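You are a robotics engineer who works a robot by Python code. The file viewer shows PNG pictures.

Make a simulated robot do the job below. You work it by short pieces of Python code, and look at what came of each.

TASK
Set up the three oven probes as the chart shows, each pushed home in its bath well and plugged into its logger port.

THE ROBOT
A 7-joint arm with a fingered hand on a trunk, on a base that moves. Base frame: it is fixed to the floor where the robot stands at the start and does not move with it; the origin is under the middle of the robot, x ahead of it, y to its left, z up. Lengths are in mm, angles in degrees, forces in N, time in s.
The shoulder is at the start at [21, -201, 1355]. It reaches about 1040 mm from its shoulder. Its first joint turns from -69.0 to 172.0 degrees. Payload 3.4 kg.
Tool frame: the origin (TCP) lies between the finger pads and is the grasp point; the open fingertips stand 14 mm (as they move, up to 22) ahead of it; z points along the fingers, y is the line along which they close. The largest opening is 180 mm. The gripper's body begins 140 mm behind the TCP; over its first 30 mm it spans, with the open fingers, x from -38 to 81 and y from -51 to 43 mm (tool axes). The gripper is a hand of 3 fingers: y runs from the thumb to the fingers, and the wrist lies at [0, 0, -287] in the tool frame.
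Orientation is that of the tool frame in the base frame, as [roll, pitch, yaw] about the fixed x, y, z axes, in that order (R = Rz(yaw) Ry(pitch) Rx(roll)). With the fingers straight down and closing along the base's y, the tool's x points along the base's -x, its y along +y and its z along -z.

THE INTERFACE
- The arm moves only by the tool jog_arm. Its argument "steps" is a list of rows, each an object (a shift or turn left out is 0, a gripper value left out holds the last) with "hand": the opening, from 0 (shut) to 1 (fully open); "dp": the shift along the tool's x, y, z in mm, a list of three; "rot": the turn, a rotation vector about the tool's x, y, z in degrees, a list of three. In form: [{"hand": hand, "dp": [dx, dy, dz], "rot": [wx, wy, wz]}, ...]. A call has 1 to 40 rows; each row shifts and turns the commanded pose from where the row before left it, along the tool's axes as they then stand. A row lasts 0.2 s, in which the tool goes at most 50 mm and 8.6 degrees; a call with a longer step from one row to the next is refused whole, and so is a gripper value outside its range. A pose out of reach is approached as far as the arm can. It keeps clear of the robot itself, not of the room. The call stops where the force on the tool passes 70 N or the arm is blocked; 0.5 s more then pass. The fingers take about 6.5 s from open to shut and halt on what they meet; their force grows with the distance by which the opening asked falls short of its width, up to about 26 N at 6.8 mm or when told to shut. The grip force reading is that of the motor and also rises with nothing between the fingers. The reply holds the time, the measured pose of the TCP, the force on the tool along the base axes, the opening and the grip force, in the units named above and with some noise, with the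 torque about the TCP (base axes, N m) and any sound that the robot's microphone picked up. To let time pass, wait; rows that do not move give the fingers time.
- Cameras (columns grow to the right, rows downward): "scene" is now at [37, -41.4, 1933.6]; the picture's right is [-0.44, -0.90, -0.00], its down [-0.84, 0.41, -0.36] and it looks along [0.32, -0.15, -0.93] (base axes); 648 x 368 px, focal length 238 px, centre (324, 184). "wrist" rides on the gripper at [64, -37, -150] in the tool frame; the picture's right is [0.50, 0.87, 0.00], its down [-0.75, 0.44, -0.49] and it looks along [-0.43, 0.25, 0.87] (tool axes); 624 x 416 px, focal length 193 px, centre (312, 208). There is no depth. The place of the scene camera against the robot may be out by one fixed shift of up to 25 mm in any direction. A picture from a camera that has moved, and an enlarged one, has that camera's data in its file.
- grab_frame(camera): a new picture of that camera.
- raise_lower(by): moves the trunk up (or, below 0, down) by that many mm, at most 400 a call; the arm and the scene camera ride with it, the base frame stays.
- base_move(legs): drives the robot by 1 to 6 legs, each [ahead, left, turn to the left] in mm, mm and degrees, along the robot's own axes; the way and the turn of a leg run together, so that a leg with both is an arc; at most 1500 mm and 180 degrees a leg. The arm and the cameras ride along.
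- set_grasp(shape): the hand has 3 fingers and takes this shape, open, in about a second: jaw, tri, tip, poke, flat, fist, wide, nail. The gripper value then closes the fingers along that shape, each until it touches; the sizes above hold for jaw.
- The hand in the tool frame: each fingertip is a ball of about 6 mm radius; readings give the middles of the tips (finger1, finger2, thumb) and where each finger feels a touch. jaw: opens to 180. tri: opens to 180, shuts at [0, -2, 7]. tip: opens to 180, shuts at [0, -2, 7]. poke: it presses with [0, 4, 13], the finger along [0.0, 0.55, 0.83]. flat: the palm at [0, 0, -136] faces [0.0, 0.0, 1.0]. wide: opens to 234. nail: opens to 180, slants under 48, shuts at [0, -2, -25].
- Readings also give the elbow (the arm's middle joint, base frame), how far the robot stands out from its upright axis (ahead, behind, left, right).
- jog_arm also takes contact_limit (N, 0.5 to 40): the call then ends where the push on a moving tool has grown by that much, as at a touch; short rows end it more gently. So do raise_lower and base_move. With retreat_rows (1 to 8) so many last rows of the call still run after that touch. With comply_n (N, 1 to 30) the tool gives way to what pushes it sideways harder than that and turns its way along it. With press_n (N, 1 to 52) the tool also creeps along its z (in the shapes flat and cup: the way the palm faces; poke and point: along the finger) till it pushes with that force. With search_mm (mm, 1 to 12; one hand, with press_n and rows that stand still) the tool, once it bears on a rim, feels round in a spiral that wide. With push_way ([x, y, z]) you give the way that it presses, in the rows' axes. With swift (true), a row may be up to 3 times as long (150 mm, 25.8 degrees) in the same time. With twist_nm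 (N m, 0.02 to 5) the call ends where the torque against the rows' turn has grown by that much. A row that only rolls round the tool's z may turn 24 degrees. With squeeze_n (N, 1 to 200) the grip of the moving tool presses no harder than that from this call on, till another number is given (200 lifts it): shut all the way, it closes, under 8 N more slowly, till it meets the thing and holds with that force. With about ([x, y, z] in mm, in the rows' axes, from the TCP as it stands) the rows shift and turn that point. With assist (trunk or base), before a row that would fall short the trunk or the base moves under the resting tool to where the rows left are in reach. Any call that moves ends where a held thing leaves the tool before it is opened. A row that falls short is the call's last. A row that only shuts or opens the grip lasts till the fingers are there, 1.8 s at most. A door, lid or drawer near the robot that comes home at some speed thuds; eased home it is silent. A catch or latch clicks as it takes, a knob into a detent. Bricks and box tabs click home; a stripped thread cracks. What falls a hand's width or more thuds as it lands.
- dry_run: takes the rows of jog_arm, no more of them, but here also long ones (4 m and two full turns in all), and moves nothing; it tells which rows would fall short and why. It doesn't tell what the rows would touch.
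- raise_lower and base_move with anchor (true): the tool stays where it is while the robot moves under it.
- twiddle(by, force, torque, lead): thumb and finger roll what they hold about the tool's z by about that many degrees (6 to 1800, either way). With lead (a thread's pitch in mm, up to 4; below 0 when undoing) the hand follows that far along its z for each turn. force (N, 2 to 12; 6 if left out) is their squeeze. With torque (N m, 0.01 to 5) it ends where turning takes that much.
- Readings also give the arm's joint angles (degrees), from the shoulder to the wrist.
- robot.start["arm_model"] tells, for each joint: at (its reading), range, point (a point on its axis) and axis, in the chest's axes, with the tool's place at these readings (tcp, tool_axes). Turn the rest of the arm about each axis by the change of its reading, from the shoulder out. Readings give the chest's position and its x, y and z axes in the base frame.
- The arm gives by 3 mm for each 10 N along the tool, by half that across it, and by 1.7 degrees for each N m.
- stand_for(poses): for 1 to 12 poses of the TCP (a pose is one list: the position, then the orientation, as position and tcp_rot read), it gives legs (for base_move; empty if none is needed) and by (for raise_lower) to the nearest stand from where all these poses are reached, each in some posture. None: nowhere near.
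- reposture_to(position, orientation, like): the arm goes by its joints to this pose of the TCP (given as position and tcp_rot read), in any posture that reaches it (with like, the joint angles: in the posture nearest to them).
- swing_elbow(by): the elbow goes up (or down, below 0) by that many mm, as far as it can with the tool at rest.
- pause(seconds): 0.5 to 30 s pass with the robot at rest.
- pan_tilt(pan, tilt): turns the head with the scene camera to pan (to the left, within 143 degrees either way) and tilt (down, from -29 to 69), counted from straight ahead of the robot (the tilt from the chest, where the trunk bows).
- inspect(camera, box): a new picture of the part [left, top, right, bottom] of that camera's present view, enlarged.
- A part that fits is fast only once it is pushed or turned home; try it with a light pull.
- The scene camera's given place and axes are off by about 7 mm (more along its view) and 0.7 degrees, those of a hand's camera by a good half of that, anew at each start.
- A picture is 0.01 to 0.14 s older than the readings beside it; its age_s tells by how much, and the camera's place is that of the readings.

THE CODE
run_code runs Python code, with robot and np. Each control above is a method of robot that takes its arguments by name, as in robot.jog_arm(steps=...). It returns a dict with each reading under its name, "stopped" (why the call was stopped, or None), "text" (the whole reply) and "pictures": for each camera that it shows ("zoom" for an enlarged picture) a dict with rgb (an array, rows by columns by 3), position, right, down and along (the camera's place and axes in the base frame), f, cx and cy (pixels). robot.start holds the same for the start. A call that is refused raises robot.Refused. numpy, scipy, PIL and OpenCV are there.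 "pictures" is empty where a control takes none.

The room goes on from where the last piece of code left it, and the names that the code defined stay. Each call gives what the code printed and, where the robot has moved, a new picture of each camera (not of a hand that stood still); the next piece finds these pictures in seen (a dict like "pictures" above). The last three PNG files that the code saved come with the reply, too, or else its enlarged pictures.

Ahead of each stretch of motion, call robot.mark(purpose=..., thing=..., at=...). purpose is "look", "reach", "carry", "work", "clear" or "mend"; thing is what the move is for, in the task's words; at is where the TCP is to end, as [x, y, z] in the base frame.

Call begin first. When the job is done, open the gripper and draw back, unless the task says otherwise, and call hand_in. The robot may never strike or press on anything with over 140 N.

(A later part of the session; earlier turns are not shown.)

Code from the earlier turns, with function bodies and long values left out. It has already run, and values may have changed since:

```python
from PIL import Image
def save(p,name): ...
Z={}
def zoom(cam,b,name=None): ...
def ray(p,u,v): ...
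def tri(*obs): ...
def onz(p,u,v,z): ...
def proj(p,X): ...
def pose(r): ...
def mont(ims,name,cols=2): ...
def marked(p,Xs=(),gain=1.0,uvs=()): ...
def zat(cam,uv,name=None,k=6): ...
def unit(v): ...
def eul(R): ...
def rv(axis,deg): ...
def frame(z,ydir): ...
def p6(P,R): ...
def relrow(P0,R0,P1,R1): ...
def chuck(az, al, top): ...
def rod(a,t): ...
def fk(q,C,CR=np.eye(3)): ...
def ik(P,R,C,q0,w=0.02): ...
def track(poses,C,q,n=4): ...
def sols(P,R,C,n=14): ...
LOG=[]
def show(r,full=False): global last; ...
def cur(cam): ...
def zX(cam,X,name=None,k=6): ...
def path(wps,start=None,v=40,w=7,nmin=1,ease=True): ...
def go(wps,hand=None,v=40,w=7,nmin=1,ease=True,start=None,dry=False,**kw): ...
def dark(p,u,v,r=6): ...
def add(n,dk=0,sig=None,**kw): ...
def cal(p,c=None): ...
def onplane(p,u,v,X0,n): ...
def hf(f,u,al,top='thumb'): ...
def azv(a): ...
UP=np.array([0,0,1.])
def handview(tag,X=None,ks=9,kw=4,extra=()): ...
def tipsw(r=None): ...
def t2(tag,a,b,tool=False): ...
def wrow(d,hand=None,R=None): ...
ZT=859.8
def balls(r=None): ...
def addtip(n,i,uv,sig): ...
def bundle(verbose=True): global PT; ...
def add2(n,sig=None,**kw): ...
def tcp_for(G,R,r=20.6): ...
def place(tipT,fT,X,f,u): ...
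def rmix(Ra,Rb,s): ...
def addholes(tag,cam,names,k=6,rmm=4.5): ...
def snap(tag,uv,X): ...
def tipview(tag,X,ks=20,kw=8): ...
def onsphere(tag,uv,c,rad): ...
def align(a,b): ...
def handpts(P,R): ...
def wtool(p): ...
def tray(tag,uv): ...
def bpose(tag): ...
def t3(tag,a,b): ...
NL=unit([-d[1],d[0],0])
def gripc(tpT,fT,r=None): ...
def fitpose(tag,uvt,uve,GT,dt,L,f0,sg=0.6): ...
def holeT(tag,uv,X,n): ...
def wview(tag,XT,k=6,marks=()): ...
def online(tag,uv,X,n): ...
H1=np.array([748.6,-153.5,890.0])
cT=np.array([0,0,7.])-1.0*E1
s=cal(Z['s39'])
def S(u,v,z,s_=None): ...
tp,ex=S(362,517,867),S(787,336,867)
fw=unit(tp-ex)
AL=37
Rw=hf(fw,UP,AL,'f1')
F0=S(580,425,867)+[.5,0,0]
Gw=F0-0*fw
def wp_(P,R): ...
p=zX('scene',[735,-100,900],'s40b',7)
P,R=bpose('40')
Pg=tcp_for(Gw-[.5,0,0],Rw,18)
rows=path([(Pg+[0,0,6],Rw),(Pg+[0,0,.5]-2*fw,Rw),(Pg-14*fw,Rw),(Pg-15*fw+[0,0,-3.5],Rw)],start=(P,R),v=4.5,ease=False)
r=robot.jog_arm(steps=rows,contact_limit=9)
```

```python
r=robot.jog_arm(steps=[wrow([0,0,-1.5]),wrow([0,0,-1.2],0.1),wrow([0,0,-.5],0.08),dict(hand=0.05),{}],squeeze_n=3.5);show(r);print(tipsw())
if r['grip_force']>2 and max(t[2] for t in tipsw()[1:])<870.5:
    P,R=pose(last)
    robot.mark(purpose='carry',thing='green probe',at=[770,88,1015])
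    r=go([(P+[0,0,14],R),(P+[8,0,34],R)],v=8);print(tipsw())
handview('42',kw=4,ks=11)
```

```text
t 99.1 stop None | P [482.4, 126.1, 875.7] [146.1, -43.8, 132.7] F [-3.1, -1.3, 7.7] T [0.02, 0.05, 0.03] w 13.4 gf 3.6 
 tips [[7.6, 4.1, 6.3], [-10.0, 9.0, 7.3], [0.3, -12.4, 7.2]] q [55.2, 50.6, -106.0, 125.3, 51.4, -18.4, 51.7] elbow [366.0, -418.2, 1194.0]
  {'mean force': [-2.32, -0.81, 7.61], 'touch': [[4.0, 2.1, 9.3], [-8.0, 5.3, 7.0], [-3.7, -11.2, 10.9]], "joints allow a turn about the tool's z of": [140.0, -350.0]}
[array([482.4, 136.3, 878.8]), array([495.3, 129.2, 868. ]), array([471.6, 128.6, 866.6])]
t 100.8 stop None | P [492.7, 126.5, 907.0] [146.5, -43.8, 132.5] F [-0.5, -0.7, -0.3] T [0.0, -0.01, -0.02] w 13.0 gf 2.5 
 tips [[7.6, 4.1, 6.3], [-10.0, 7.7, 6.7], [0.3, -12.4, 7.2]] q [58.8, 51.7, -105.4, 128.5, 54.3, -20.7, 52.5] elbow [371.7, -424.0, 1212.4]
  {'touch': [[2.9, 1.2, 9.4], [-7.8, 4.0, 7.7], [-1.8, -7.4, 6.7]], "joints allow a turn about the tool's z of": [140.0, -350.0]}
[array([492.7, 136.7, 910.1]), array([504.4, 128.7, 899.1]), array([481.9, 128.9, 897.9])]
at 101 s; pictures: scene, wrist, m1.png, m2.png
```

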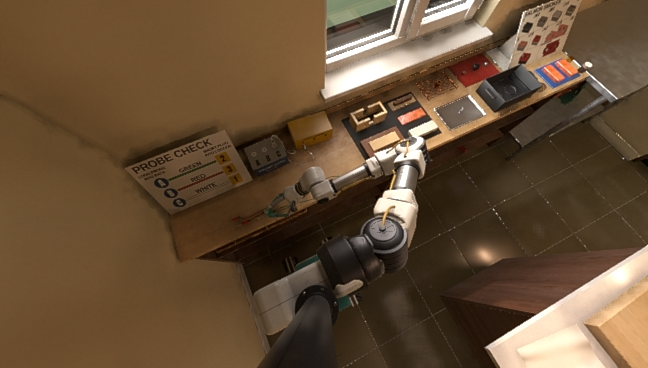

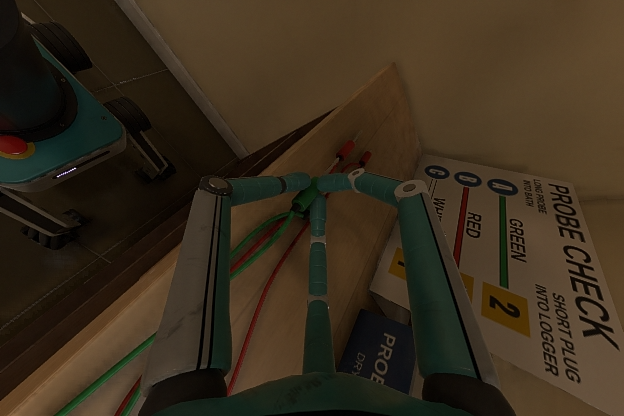

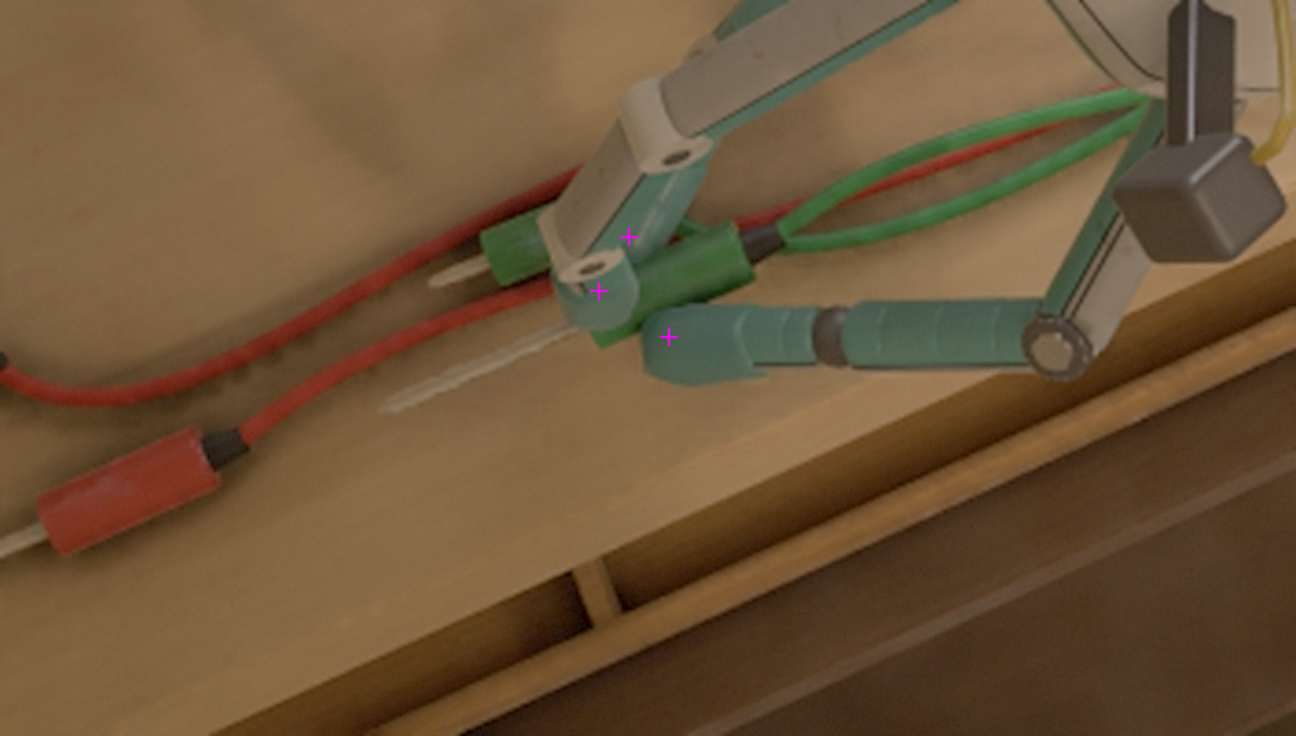

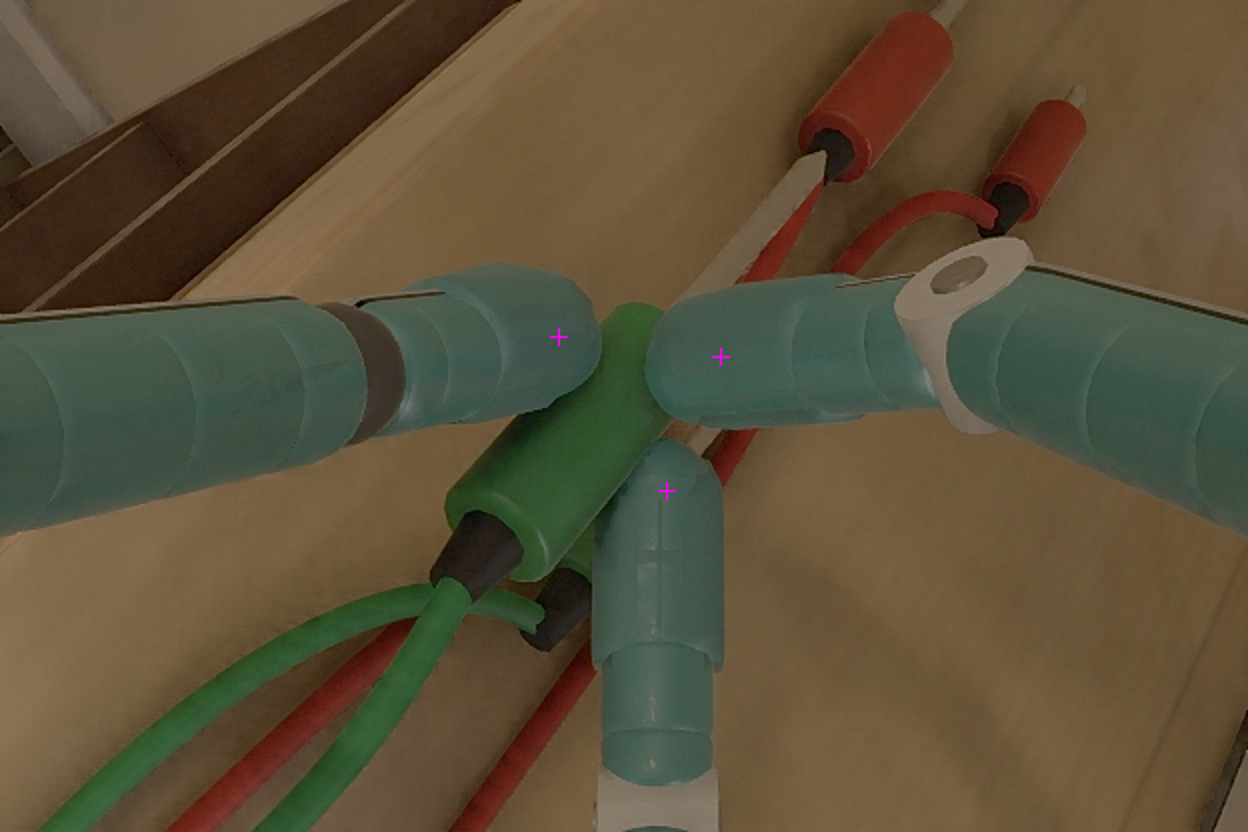

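```python
tpT=t3('42',(380,410),(822,153));exT=t3('42',(781,235),(452,588));fT=unit(tpT-exT);print(np.linalg.norm(tpT-exT),(pose(last)[1]@fT).round(3).tolist())
GT=gripc(tpT,fT);dt=np.linalg.norm(tpT-GT);print(GT,dt)
u=azv(178);Pc,Rc=place(tpT,fT,PT['A']+[0,0,12],-UP,u);P,R=bpose('42')
wps=[([530,122,955],rmix(R,Rc,.15)),([630,105,1030],rmix(R,Rc,.55)),(Pc+[-35,3,14],rmix(R,Rc,.92)),(Pc,Rc)]
for p,r_ in wps: print(np.array(p)+r_@tpT,handpts(np.array(p),r_))
print(handpts(Pc-[0,0,50],Rc))
go(wps,dry=True,v=25,w=6)
```

```text
tool [24.9 14.9 54.3] world [493.8 187.  896.5] [0.2, 0.2]
tool [-21.3 -10.  -14.5] world [493.5 100.4 896. ] [0.6, 0.6]
86.60084617498302 [0.004, 1.0, 0.006]
[-6.1 -1.8  8.1] 58.14647886652896
[523.9 179.7 934.1] {'f1pip': [515.0, 116.0, 1047.0], 'f1dip': [519.0, 139.0, 1002.0], 'f2pip': [587.0, 61.0, 997.0], 'f2dip': [574.0, 97.0, 963.0], 'thpip': [486.0, 43.0, 980.0], 'thdip': [497.0, 83.0, 950.0], 'cam': [458.0, 29.0, 1087.0], 'palm': [529.0, 21.0, 1065.0], 'wrist': [529.0, -72.0, 1166.0]}
[618.3 139.8 980.5] {'f1pip': [571.0, 123.0, 1100.0], 'f1dip': [591.0, 128.0, 1054.0], 'f2pip': [672.0, 102.0, 1114.0], 'f2dip': [668.0, 112.0, 1064.0], 'thpip': [607.0, 28.0, 1079.0], 'thdip': [618.0, 55.0, 1037.0], 'cam': [532.0, 38.0, 1160.0], 'palm': [602.0, 62.0, 1171.0], 'wrist': [577.0, 22.0, 1300.0]}
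[735.1  94.3 970.3] {'f1pip': [642.0, 95.0, 1061.0], 'f1dip': [680.0, 94.0, 1027.0], 'f2pip': [724.0, 132.0, 1114.0], 'f2dip': [743.0, 123.0, 1067.0], 'thpip': [711.0, 29.0, 1102.0], 'thdip': [733.0, 44.0, 1059.0], 'cam': [607.0, 26.0, 1141.0], 'palm': [651.0, 83.0, 1159.0], 'wrist': [579.0, 80.0, 1275.0]}
[775.5  86.  956.6] {'f1pip': [674.0, 86.0, 1038.0], 'f1dip': [715.0, 86.0, 1008.0], 'f2pip': [747.0, 136.0, 1094.0], 'f2dip': [771.0, 124.0, 1050.0], 'thpip': [745.0, 32.0, 1092.0], 'thdip': [769.0, 44.0, 1049.0], 'cam': [638.0, 21.0, 1121.0], 'palm': [675.0, 84.0, 1137.0], 'wrist': [591.0, 84.0, 1246.0]}
{'f1pip': [674.0, 86.0, 988.0], 'f1dip': [715.0, 86.0, 958.0], 'f2pip': [747.0, 136.0, 1044.0], 'f2dip': [771.0, 124.0, 1000.0], 'thpip': [745.0, 32.0, 1042.0], 'thdip': [769.0, 44.0, 999.0], 'cam': [638.0, 21.0, 1071.0], 'palm': [675.0, 84.0, 1087.0], 'wrist': [591.0, 84.0, 1196.0]}
22 every row is in reach
fingertips at the last pose, as now bent (base frame): [[763.0, 83.0, 1007.0], [774.0, 94.0, 1014.0], [774.0, 72.0, 1015.0]]
at 101 s; pictures: scene, wrist
```

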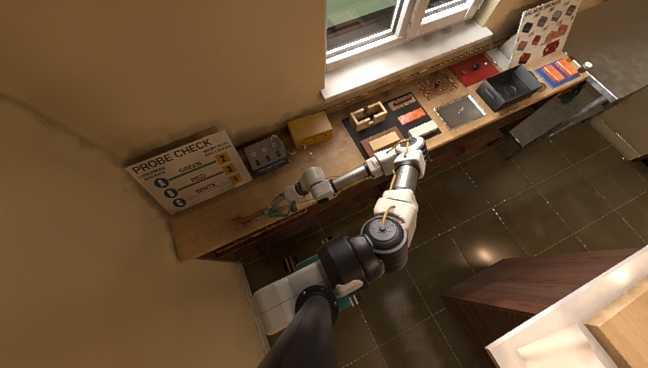

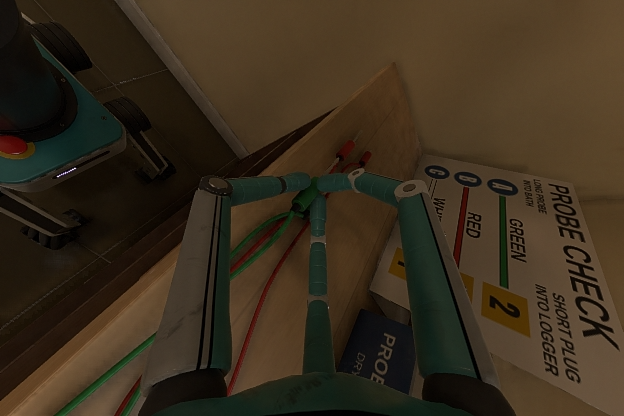

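```python
robot.mark(purpose='carry',thing='green probe',at=[float(x) for x in Pc])
r=go(wps,v=25,w=6,start=(P,R))
wview('43',tpT-35*fT,4.2,[tpT,tpT-86.6*fT])
```

```text
t 105.8 stop None | P [765.5, 82.9, 1018.3] [-159.7, 32.4, -145.9] F [0.2, 0.0, -0.6] T [0.03, 0.02, -0.01] w 11.6 gf 3.0 
 tips [[7.6, 4.1, 6.3], [-10.1, 8.1, 8.5], [0.3, -12.4, 7.2]] q [102.8, 17.5, -127.1, 113.7, 45.7, -64.8, -3.3] elbow [521.3, -233.2, 1419.0]
  {'touch': [None, [-7.6, 4.2, 7.8], [-2.4, -8.0, 6.6]], "joints allow a turn about the tool's z of": [270.0, -180.0]}
pred [array([758.4, 258.2]), array([369.7, 715.1])]
at 106 s; pictures: scene, wrist, m2.png
```

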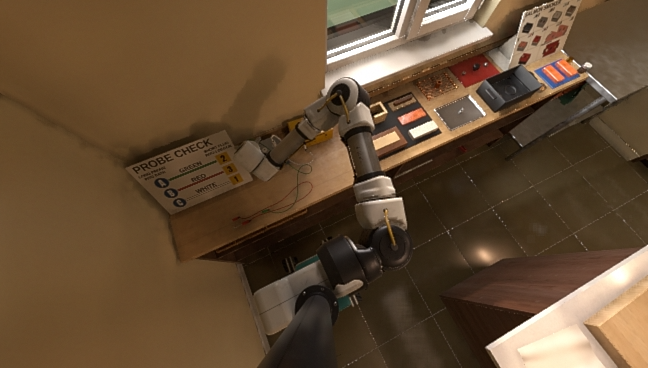

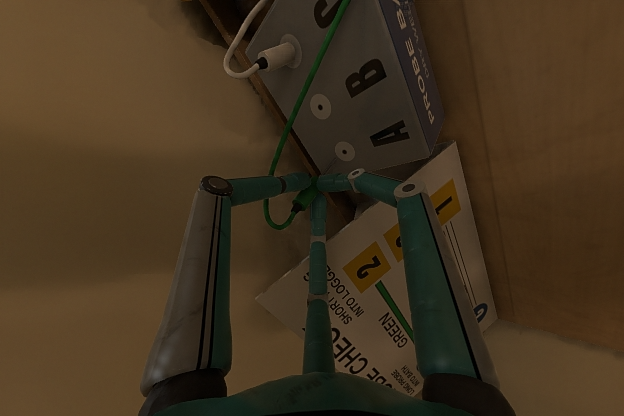

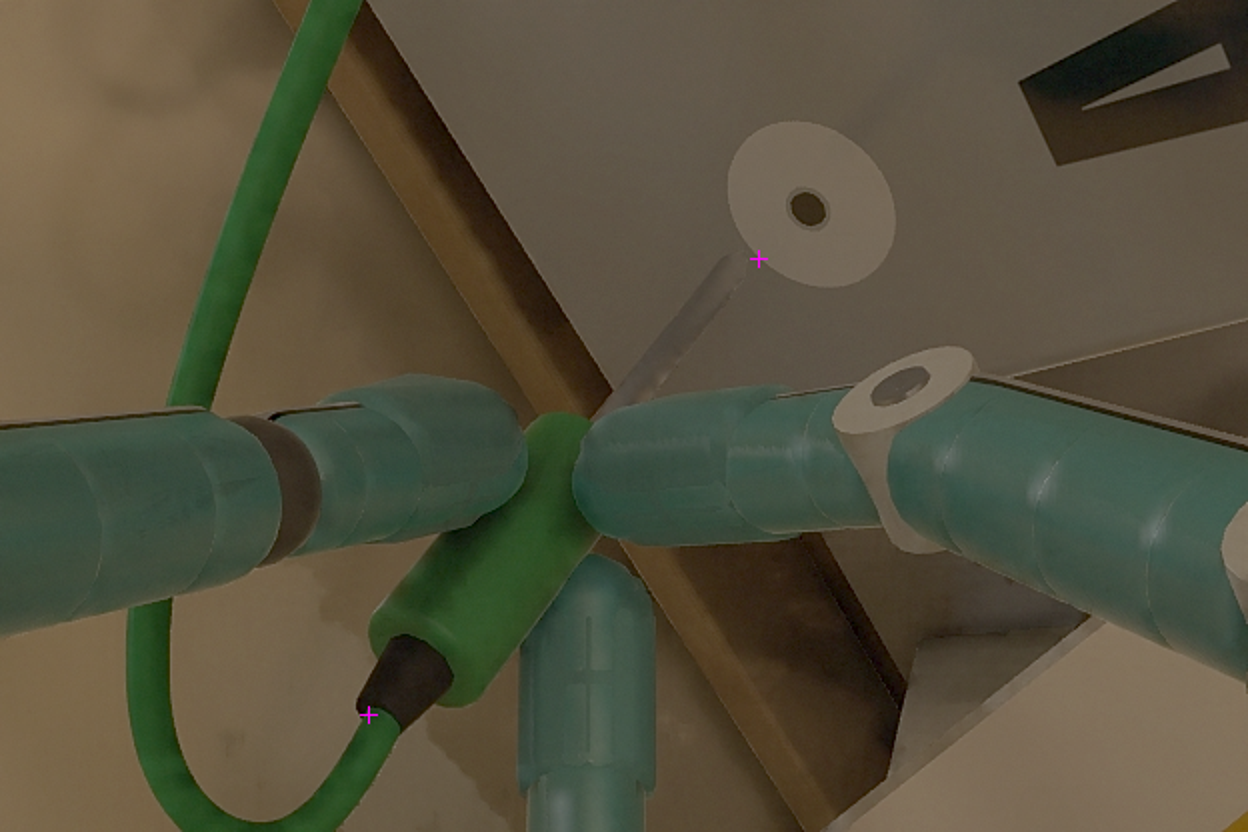

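```python
tpT,fT=fitpose('43',(737,253),(380,719),GT,dt,86.6,fT)
P,R=bpose('43');hT=holeT('43',(808,208),PT['A'],UP);H=P+R@hT;print(tpT,H,'tip-hole',R@(tpT-hT),(R@fT).round(3).tolist())
R2=align(R@fT,-UP)@R
r=go([(H+[0,0,3]-R2@tpT,R2)],v=6,w=3,start=(P,R))
wview('44',tpT-35*fT,4.2,[tpT,tpT-86.6*fT])
```

```text
res [-0.  -0.2  0.   0.   0.   0.   0.1  0. ]
[23.9 12.6 55.8] [775.4  85.  944.6] tip-hole [ 2.6 -2.2 13.8] [0.047, -0.03, -0.998]
t 107.1 stop None | P [767.3, 83.1, 1007.8] [-163.4, 31.2, -147.9] F [0.3, -0.5, 0.3] T [0.01, -0.03, -0.03] w 12.4 gf 3.0 
 tips [[7.6, 4.1, 6.3], [-9.0, 8.2, 7.4], [-0.6, -13.3, 7.1]] q [102.5, 18.1, -127.3, 112.4, 47.7, -61.2, -4.4] elbow [520.5, -236.1, 1415.2]
  {'touch': [[3.1, 0.6, 8.6], [-8.5, 3.5, 7.7], [-2.0, -9.1, 7.5]], "joints allow a turn about the tool's z of": [270.0, -180.0]}
pred [array([746.7, 255.8]), array([390.1, 721.5])]
at 107 s; pictures: scene, wrist, m2.png
```

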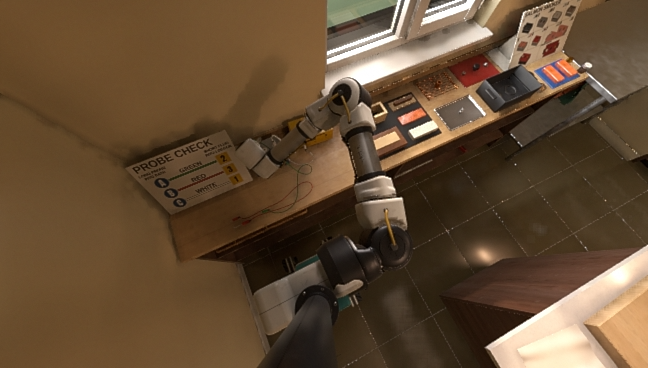

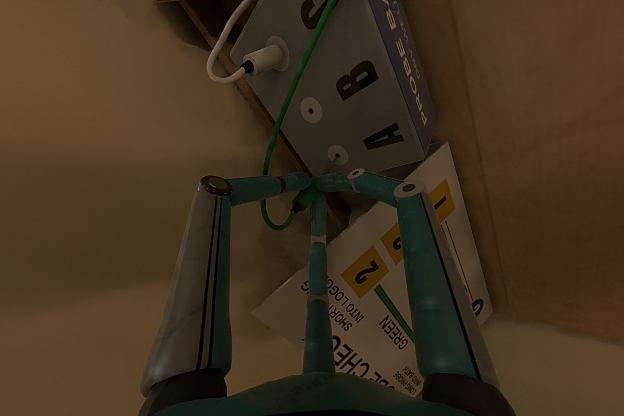

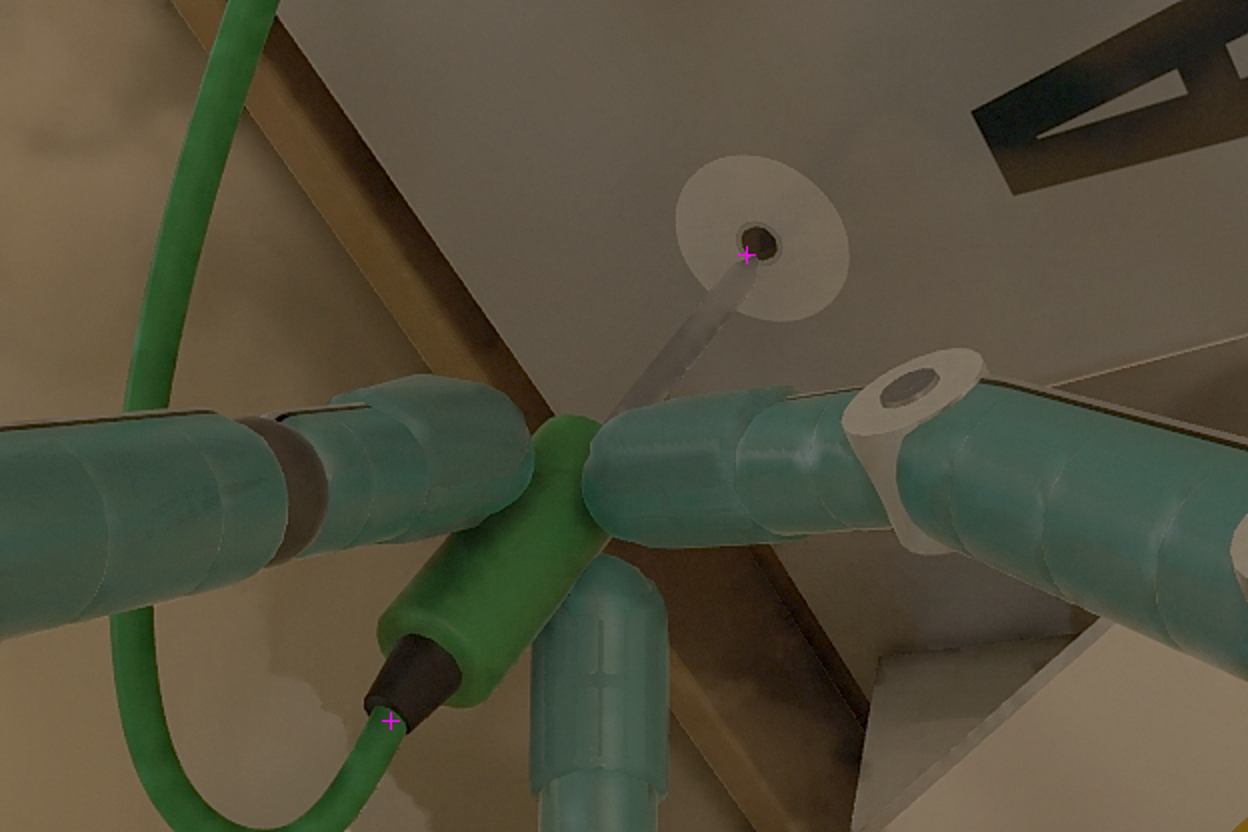

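```python
tpT,fT=fitpose('44',(750,259),(388,719),GT,dt,86.6,fT)
P,R=bpose('44');hT=holeT('44',(759,243),PT['A'],UP);HA=P+R@hT;e=R@(tpT-hT);print('tip-hole',e,HA)
robot.mark(purpose='work',thing='green probe into well A',at=[float(x) for x in P-e+[0,0,-36]])
rows=[wrow([-e[0],-e[1],-1.5])]+[wrow([0,0,-2.5])]*2+[wrow([0,0,-4.5])]*3
r=robot.jog_arm(steps=rows,contact_limit=3);show(r)
wview('45',tpT-45*fT,4.2,[tpT,tpT-86.6*fT])
```

```text
res [ 0.  -0.2  0.1  0.   0.   0.   0.1  0.1]
tip-hole [1.2 1.  1.7] [775.5  84.6 944.6]
t 108.9 stop None | P [764.8, 83.4, 988.1] [-163.4, 31.3, -147.7] F [0.8, 0.7, 1.8] T [-0.03, 0.0, -0.01] w 12.3 gf 2.4 
 tips [[7.6, 4.1, 6.3], [-9.0, 8.2, 7.4], [-0.6, -13.3, 7.1]] q [98.9, 18.5, -126.6, 111.2, 44.8, -62.0, -4.5] elbow [521.8, -238.8, 1392.0]
  {'touch': [[2.2, 0.5, 8.7], [-7.7, 4.1, 8.1], [-2.2, -9.7, 6.5]], "joints allow a turn about the tool's z of": [270.0, -180.0]}
pred [array([788.6, 206.6]), array([426.8, 666.5])]
at 109 s; pictures: scene, wrist, m2.png
```

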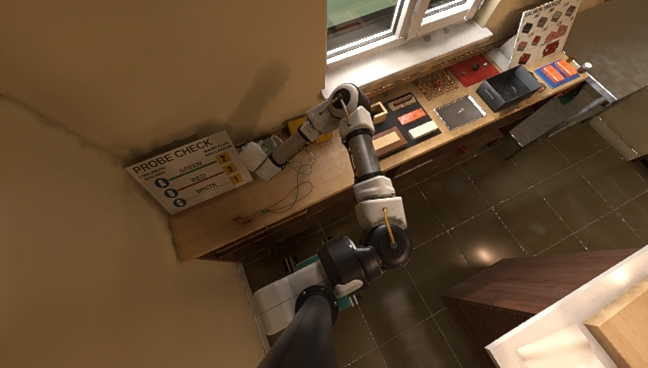

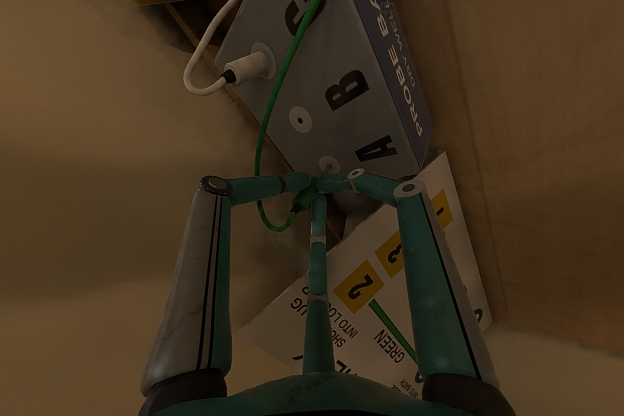

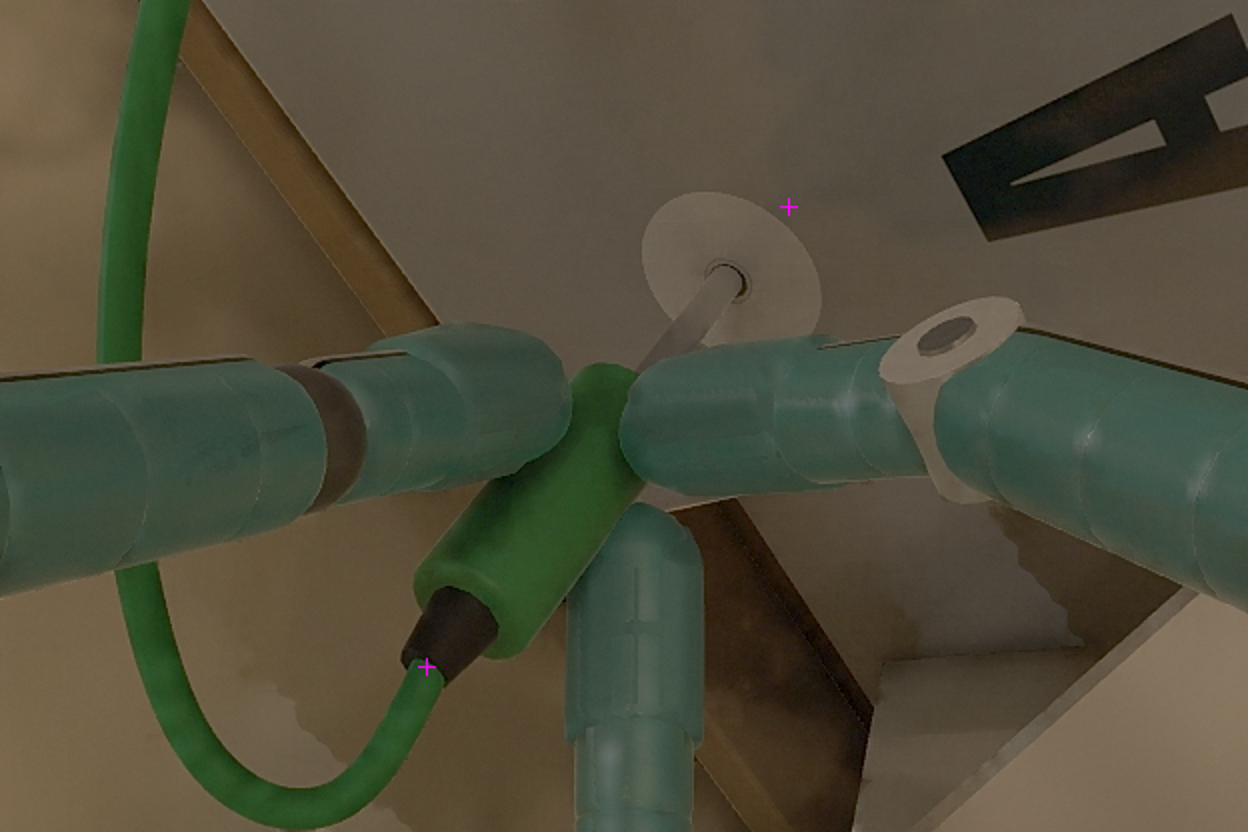

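```python
P,R=bpose('45');hT=holeT('45',(728,282),PT['A'],UP);HA=P+R@hT
t,off=online('45',(424,669),HA,UP);print(HA,t,off,'depth',86.6-t)
Pn=HA+UP*(t-43+21)-R@cT;d=Pn-P;print(d)
r=robot.jog_arm(steps=[dict(hand=0.125),wrow(d/2),wrow(d/2),dict(hand=0),{}],squeeze_n=20);show(r)
if r['grip_force']>15 and all(x is not None for x in r['touch']):
    P,R=pose(last);r=go([(P+[0,0,-(t-43)-8],R)],v=4,contact_limit=15,ease=False)
wview('46',tpT-45*fT,4.2,[cT])
```

```text
[775.3  85.2 944.6] 69.24485914697878 [ 0.4 -0.9  0. ] depth 17.35514085302121
[5.3 1.9 8.6]
t 111.7 stop None | P [768.7, 84.0, 995.5] [-163.6, 31.1, -147.8] F [-1.3, -0.2, 0.1] T [0.01, 0.13, 0.0] w 12.5 gf 13.8 
 tips [[10.2, 6.1, 6.2], [-10.1, 7.5, 6.5], [0.0, -9.8, 7.2]] q [99.7, 18.4, -126.0, 110.8, 46.5, -61.8, -5.7] elbow [519.5, -239.2, 1395.7]
  {'mean force': [-1.47, -0.3, 0.04], 'touch': [[8.6, 5.3, 11.4], [-8.5, 4.4, 6.1], [-1.0, -7.1, 5.4]], "joints allow a turn about the tool's z of": [270.0, -180.0]}
pred [array([602.5, 460. ])]
at 112 s; pictures: scene, wrist, m2.png
```

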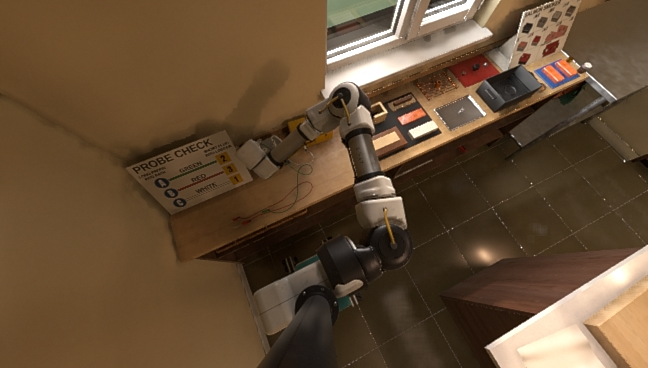

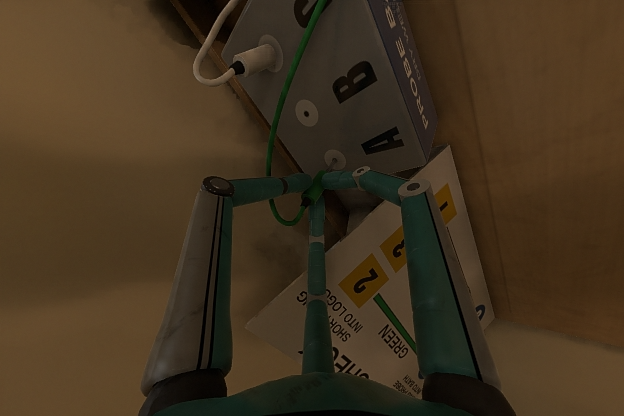

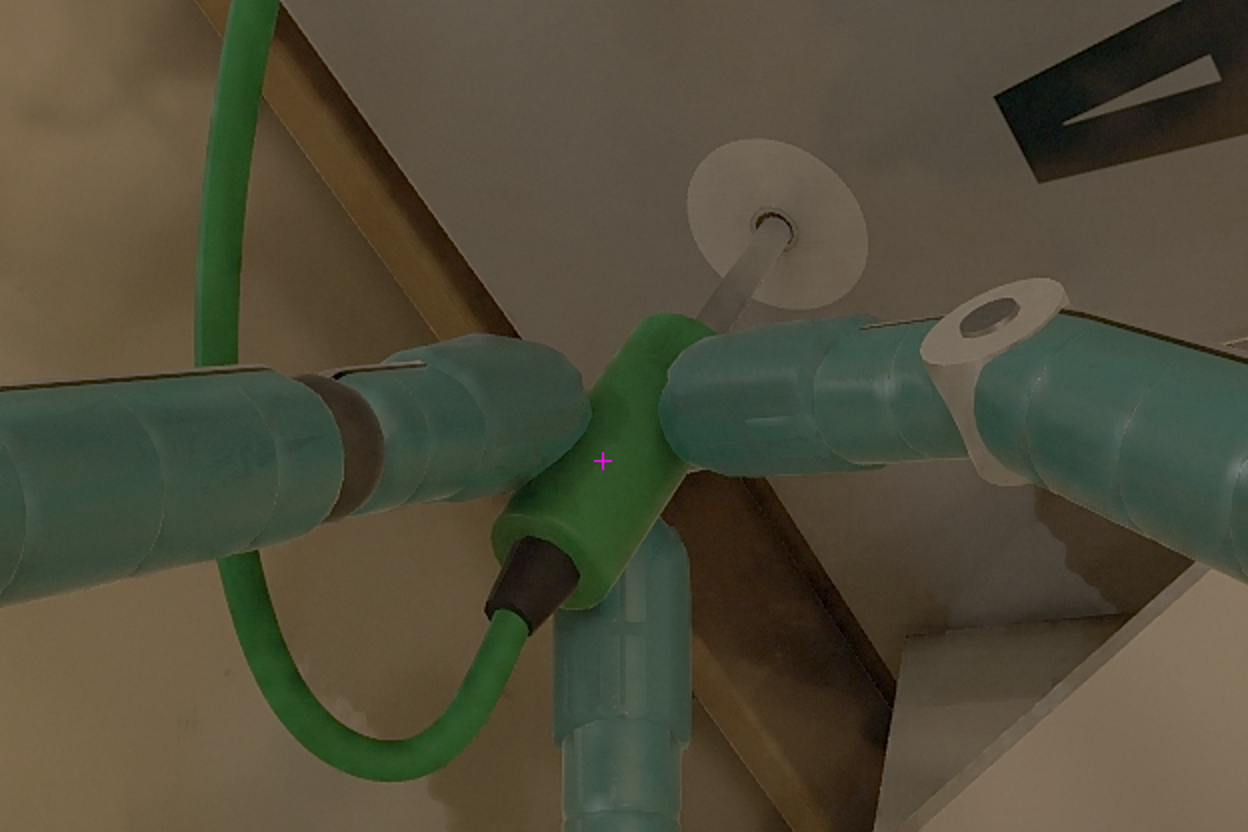

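```python
P,R=pose(last);r=go([(P+[-.5,0,-(t-43)-8],R)],v=4,contact_limit=15,ease=False)
wview('47',tpT-45*fT,4.2,[cT])
p=zX('scene',[540,110,866],'s47',7);im=marked(cal(p),[],gain=1.7);im.resize((1296,736),Image.BICUBIC).save('m1.png')
```

```text
t 113.9 stop None | P [769.3, 84.6, 967.6] [-163.7, 31.3, -147.8] F [-5.4, -1.6, 9.6] T [-0.02, 0.23, -0.01] w 13.8 gf 20.0 
 tips [[9.0, 6.6, 5.9], [-10.3, 5.3, 8.0], [0.0, -10.0, 5.4]] q [96.2, 17.9, -126.9, 108.4, 43.2, -61.0, -4.7] elbow [524.5, -234.3, 1376.0]
  {'touch': [[9.0, 5.1, 11.9], [-8.1, 4.1, 6.0], [-1.7, -6.2, 6.0]], "joints allow a turn about the tool's z of": [270.0, -180.0], 'heard': 'snap'}
pred [array([602.5, 460. ])]
at 114 s; pictures: scene, wrist, m2.png, m1.png
```

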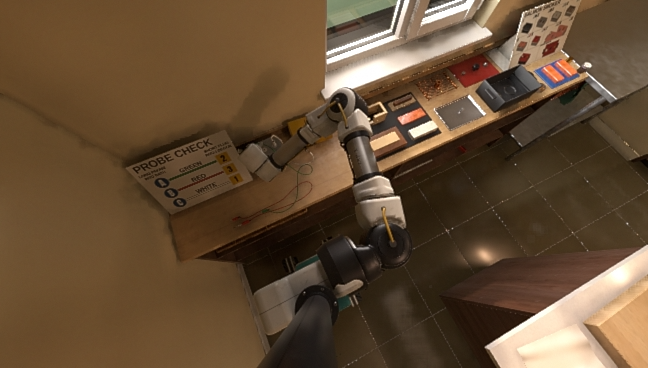

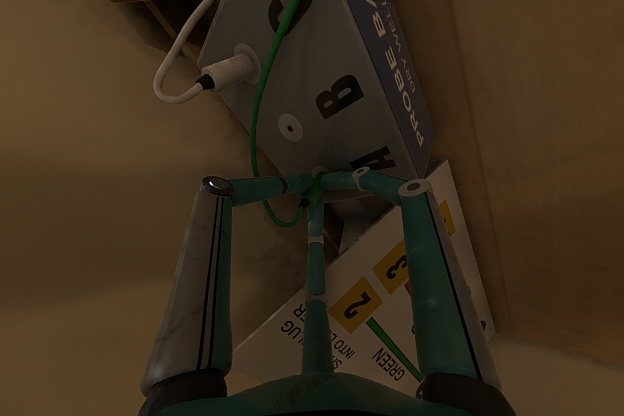

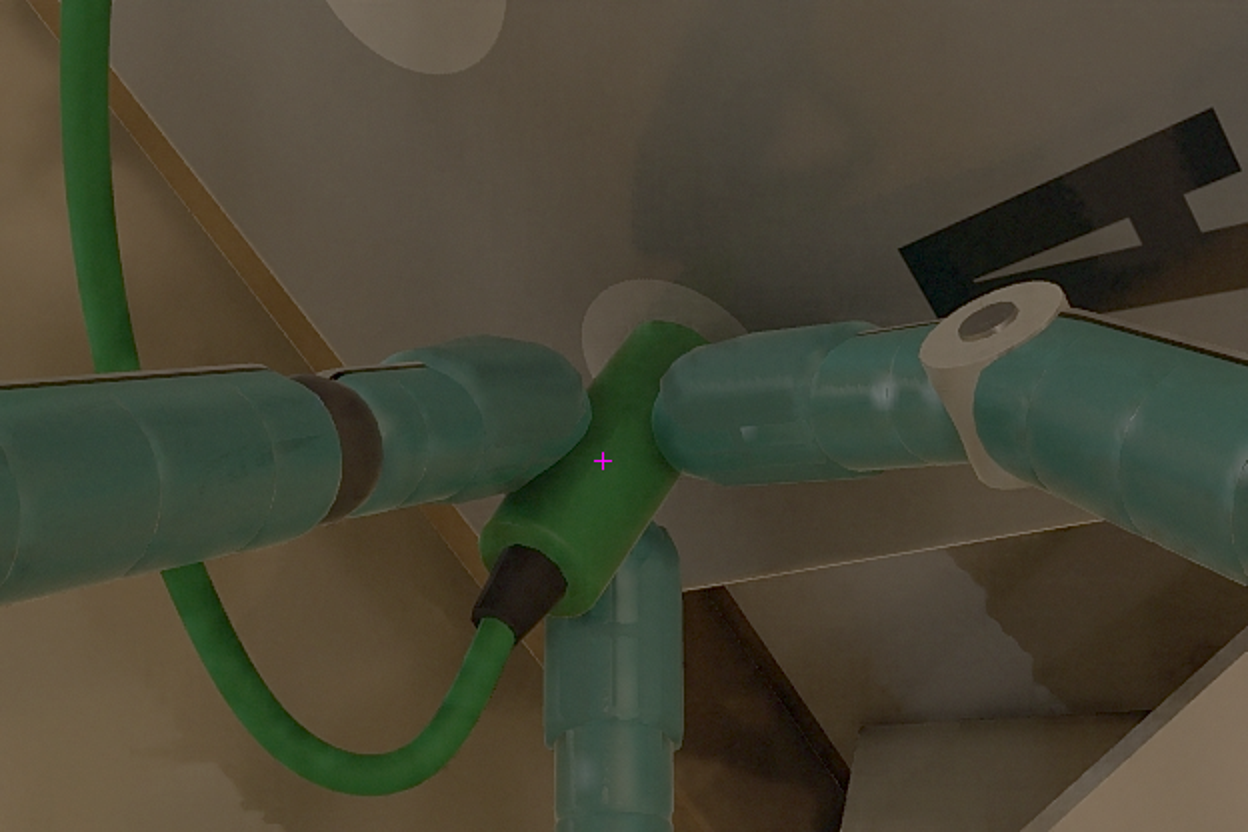

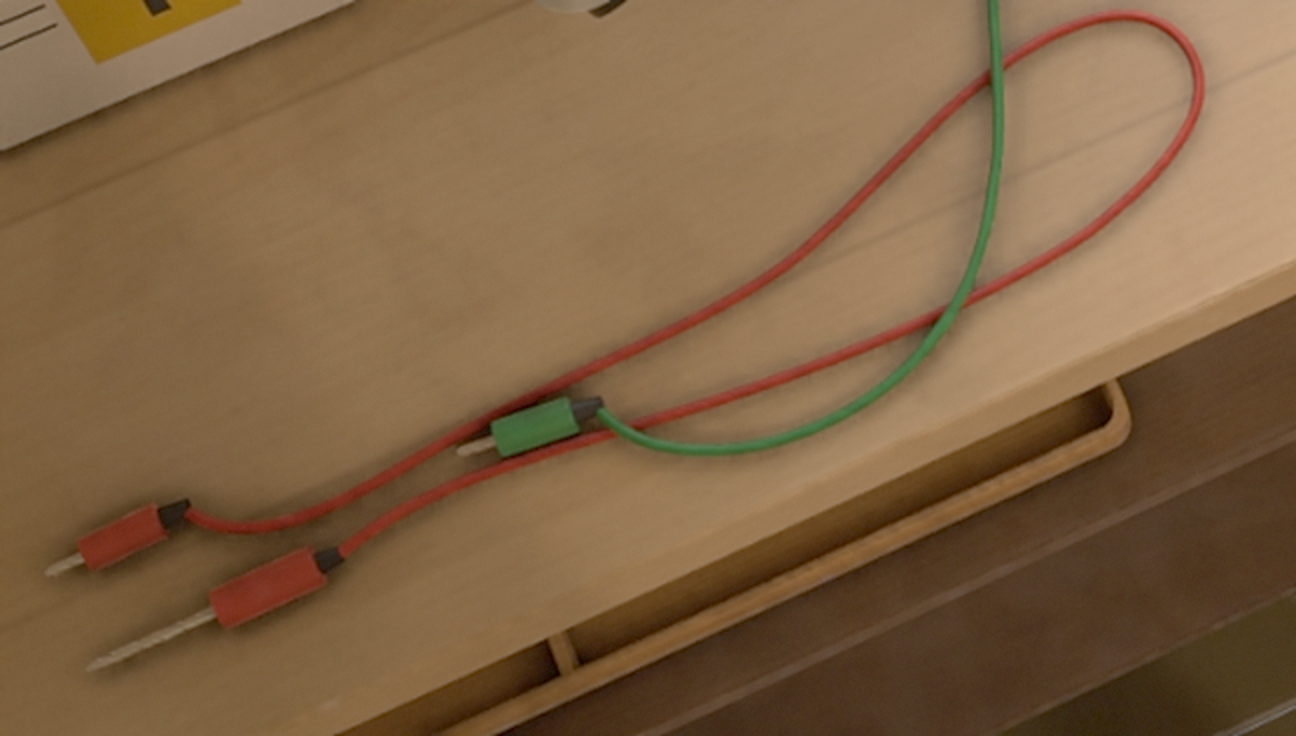

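```python
s=cal(Z['s47']);tp,ex,F0=S(457,453,866),S(602,403,866),S(497,441,866);fw=unit(tp-ex);print(tp,ex,F0,np.degrees(np.arctan2(fw[1],fw[0])))
robot.mark(purpose='work',thing='green probe, light pull',at=[769,85,970])
r=robot.jog_arm(steps=[wrow([0,0,3.6])]*3+[{},{}]);show(r)
wview('48',tpT-45*fT,4.2,[cT]);Image.open('m2.png').resize((624,416)).save('m0.png')
```

```text
[525.1 173.9 866. ] [520.1 124.7 866. ] [523.2 160.6 866. ] 84.27605082470191
t 115.2 stop None | P [770.1, 83.9, 970.5] [-163.8, 30.5, -148.0] F [-2.1, -0.4, -1.0] T [0.04, 0.22, -0.01] w 13.4 gf 19.8 
 tips [[9.6, 5.7, 6.0], [-10.3, 5.3, 8.0], [0.0, -10.0, 5.4]] q [96.8, 18.0, -126.6, 108.9, 44.3, -61.4, -5.2] elbow [523.9, -232.6, 1377.3]
  {'mean force': [-2.43, -0.17, -0.35], 'touch': [[9.2, 4.5, 11.9], [-7.6, 4.2, 6.3], [-1.3, -6.8, 5.8]], "joints allow a turn about the tool's z of": [270.0, -180.0]}
pred [array([602.5, 460. ])]
at 115 s; pictures: scene, wrist, m2.png, m0.png
```

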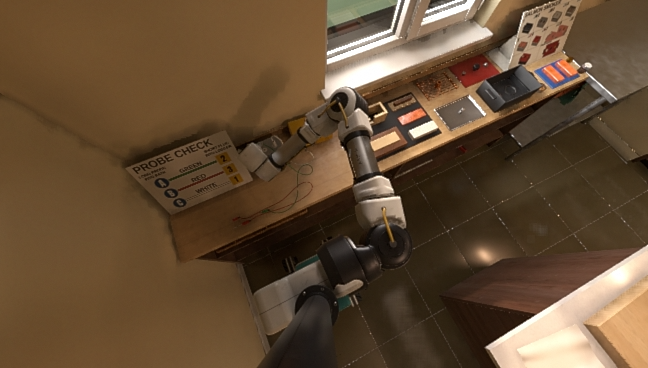

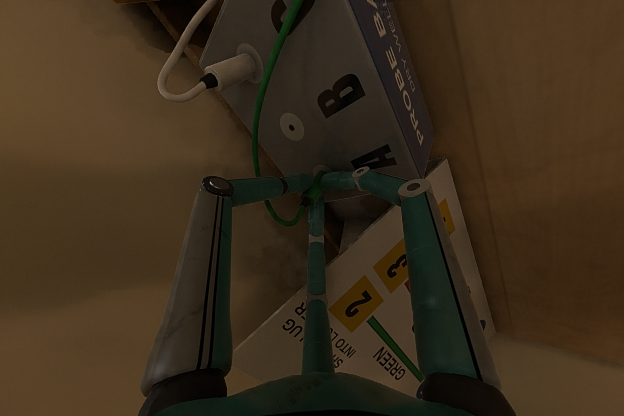

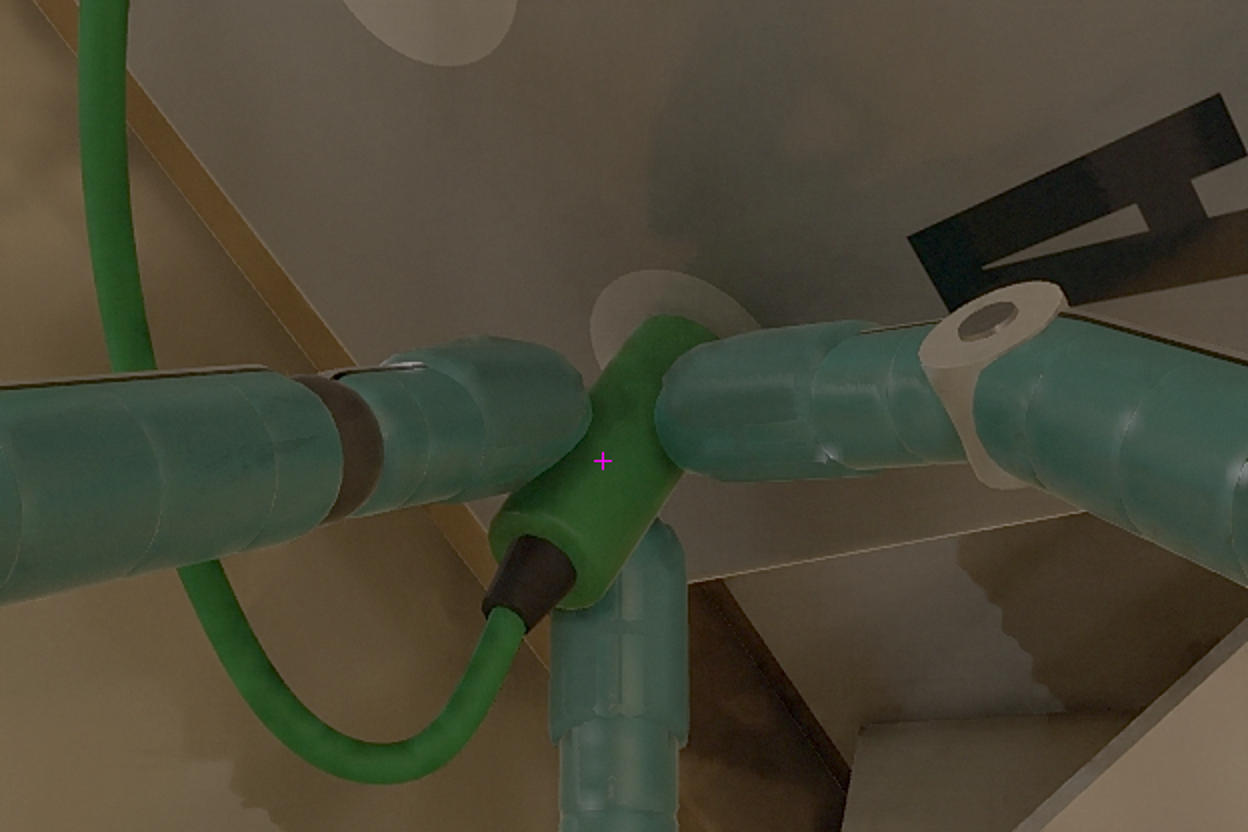

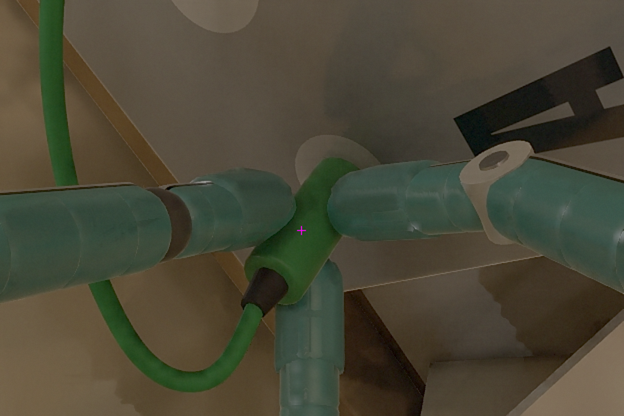

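```python
r=robot.jog_arm(steps=[wrow([0,0,4.0]),{},{}]);show(r)
if r['mean force'][2]<-1.5 and r['position'][2]<974:
    AL=35;Rw=hf(azv(85.5),UP,AL,'f1');Gw=F0-20*fw;Gw[2]=ZT+7.4;Pg=tcp_for(Gw,Rw,22.5)
    P,R=pose(last)
    robot.mark(purpose='clear',thing='green probe',at=[float(x) for x in P+35*u+[0,0,50]])
    show(robot.jog_arm(steps=[wrow([-1,0,-3],0.15),dict(hand=0.15)]))
    P,R=pose(last)
    robot.mark(purpose='reach',thing='green plug',at=[float(x) for x in Pg])
    r=go([(P+35*u+[0,0,48],R),([640,105,1015],rmix(R,Rw,.4)),([545,135,950],rmix(R,Rw,.9)),(Pg+[0,0,16],Rw)],hand=0.175,v=32,w=7)
    handview('49',X=Gw+[0,0,8],ks=12,kw=4.5,extra=[tp,ex])
```

```text
t 115.9 stop None | P [769.2, 83.9, 974.9] [-163.6, 30.6, -148.0] F [-2.9, -1.2, 0.2] T [0.01, 0.26, -0.02] w 13.4 gf 19.7 
 tips [[9.6, 5.7, 6.0], [-10.3, 5.3, 8.0], [0.0, -10.0, 5.4]] q [97.2, 18.1, -126.3, 109.3, 44.7, -61.6, -5.4] elbow [522.7, -235.8, 1383.1]
  {'mean force': [-3.41, -0.95, -0.28], 'touch': [[9.2, 4.9, 12.2], [-7.2, 3.8, 6.2], [-1.3, -6.7, 6.3]], "joints allow a turn about the tool's z of": [270.0, -180.0]}
at 116 s; pictures: scene, wrist
```

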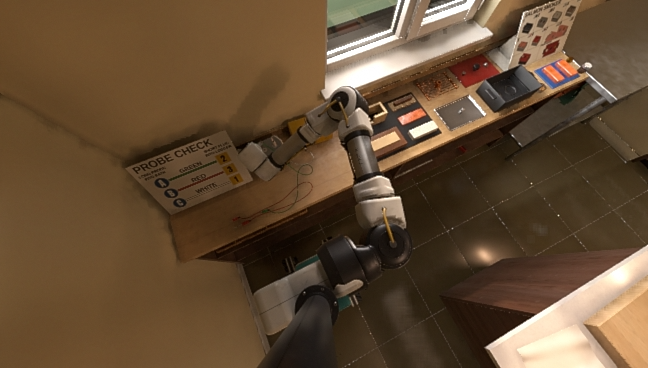

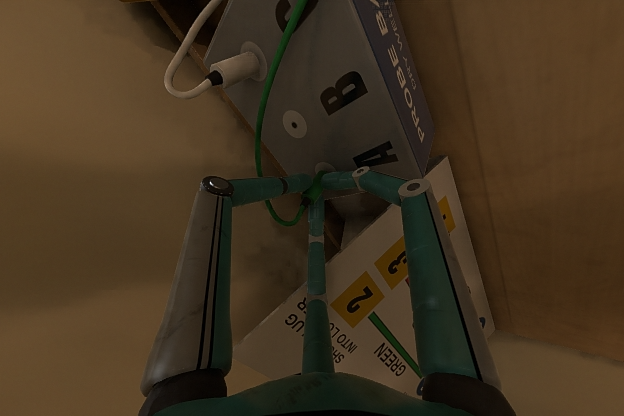

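```python
def circ(X,n,r,N=24):
    a=unit(np.cross(n,[.3,.5,.8]));b=np.cross(n,a);return [X+r*(a*np.cos(t)+b*np.sin(t)) for t in np.linspace(0,2*np.pi,N,endpoint=False)]
p=zX('wrist',PT['C']+[0,0,18],'w50c',6);im=marked(cal(p),[],gain=1.9);im.resize((1248,832),Image.BICUBIC).save('m1.png')
wview('50',tpT-45*fT,4.2,[cT])
for r_ in LOG[-4:]: print(r_['text'].splitlines()[-1])
```

```text
pred [array([602.5, 460. ])]
head pan, tilt: [-26.0, 68.8]
heard: snap
head pan, tilt: [-26.0, 68.8]
head pan, tilt: [-26.0, 68.8]
at 116 s; pictures: m1.png, m2.png
```

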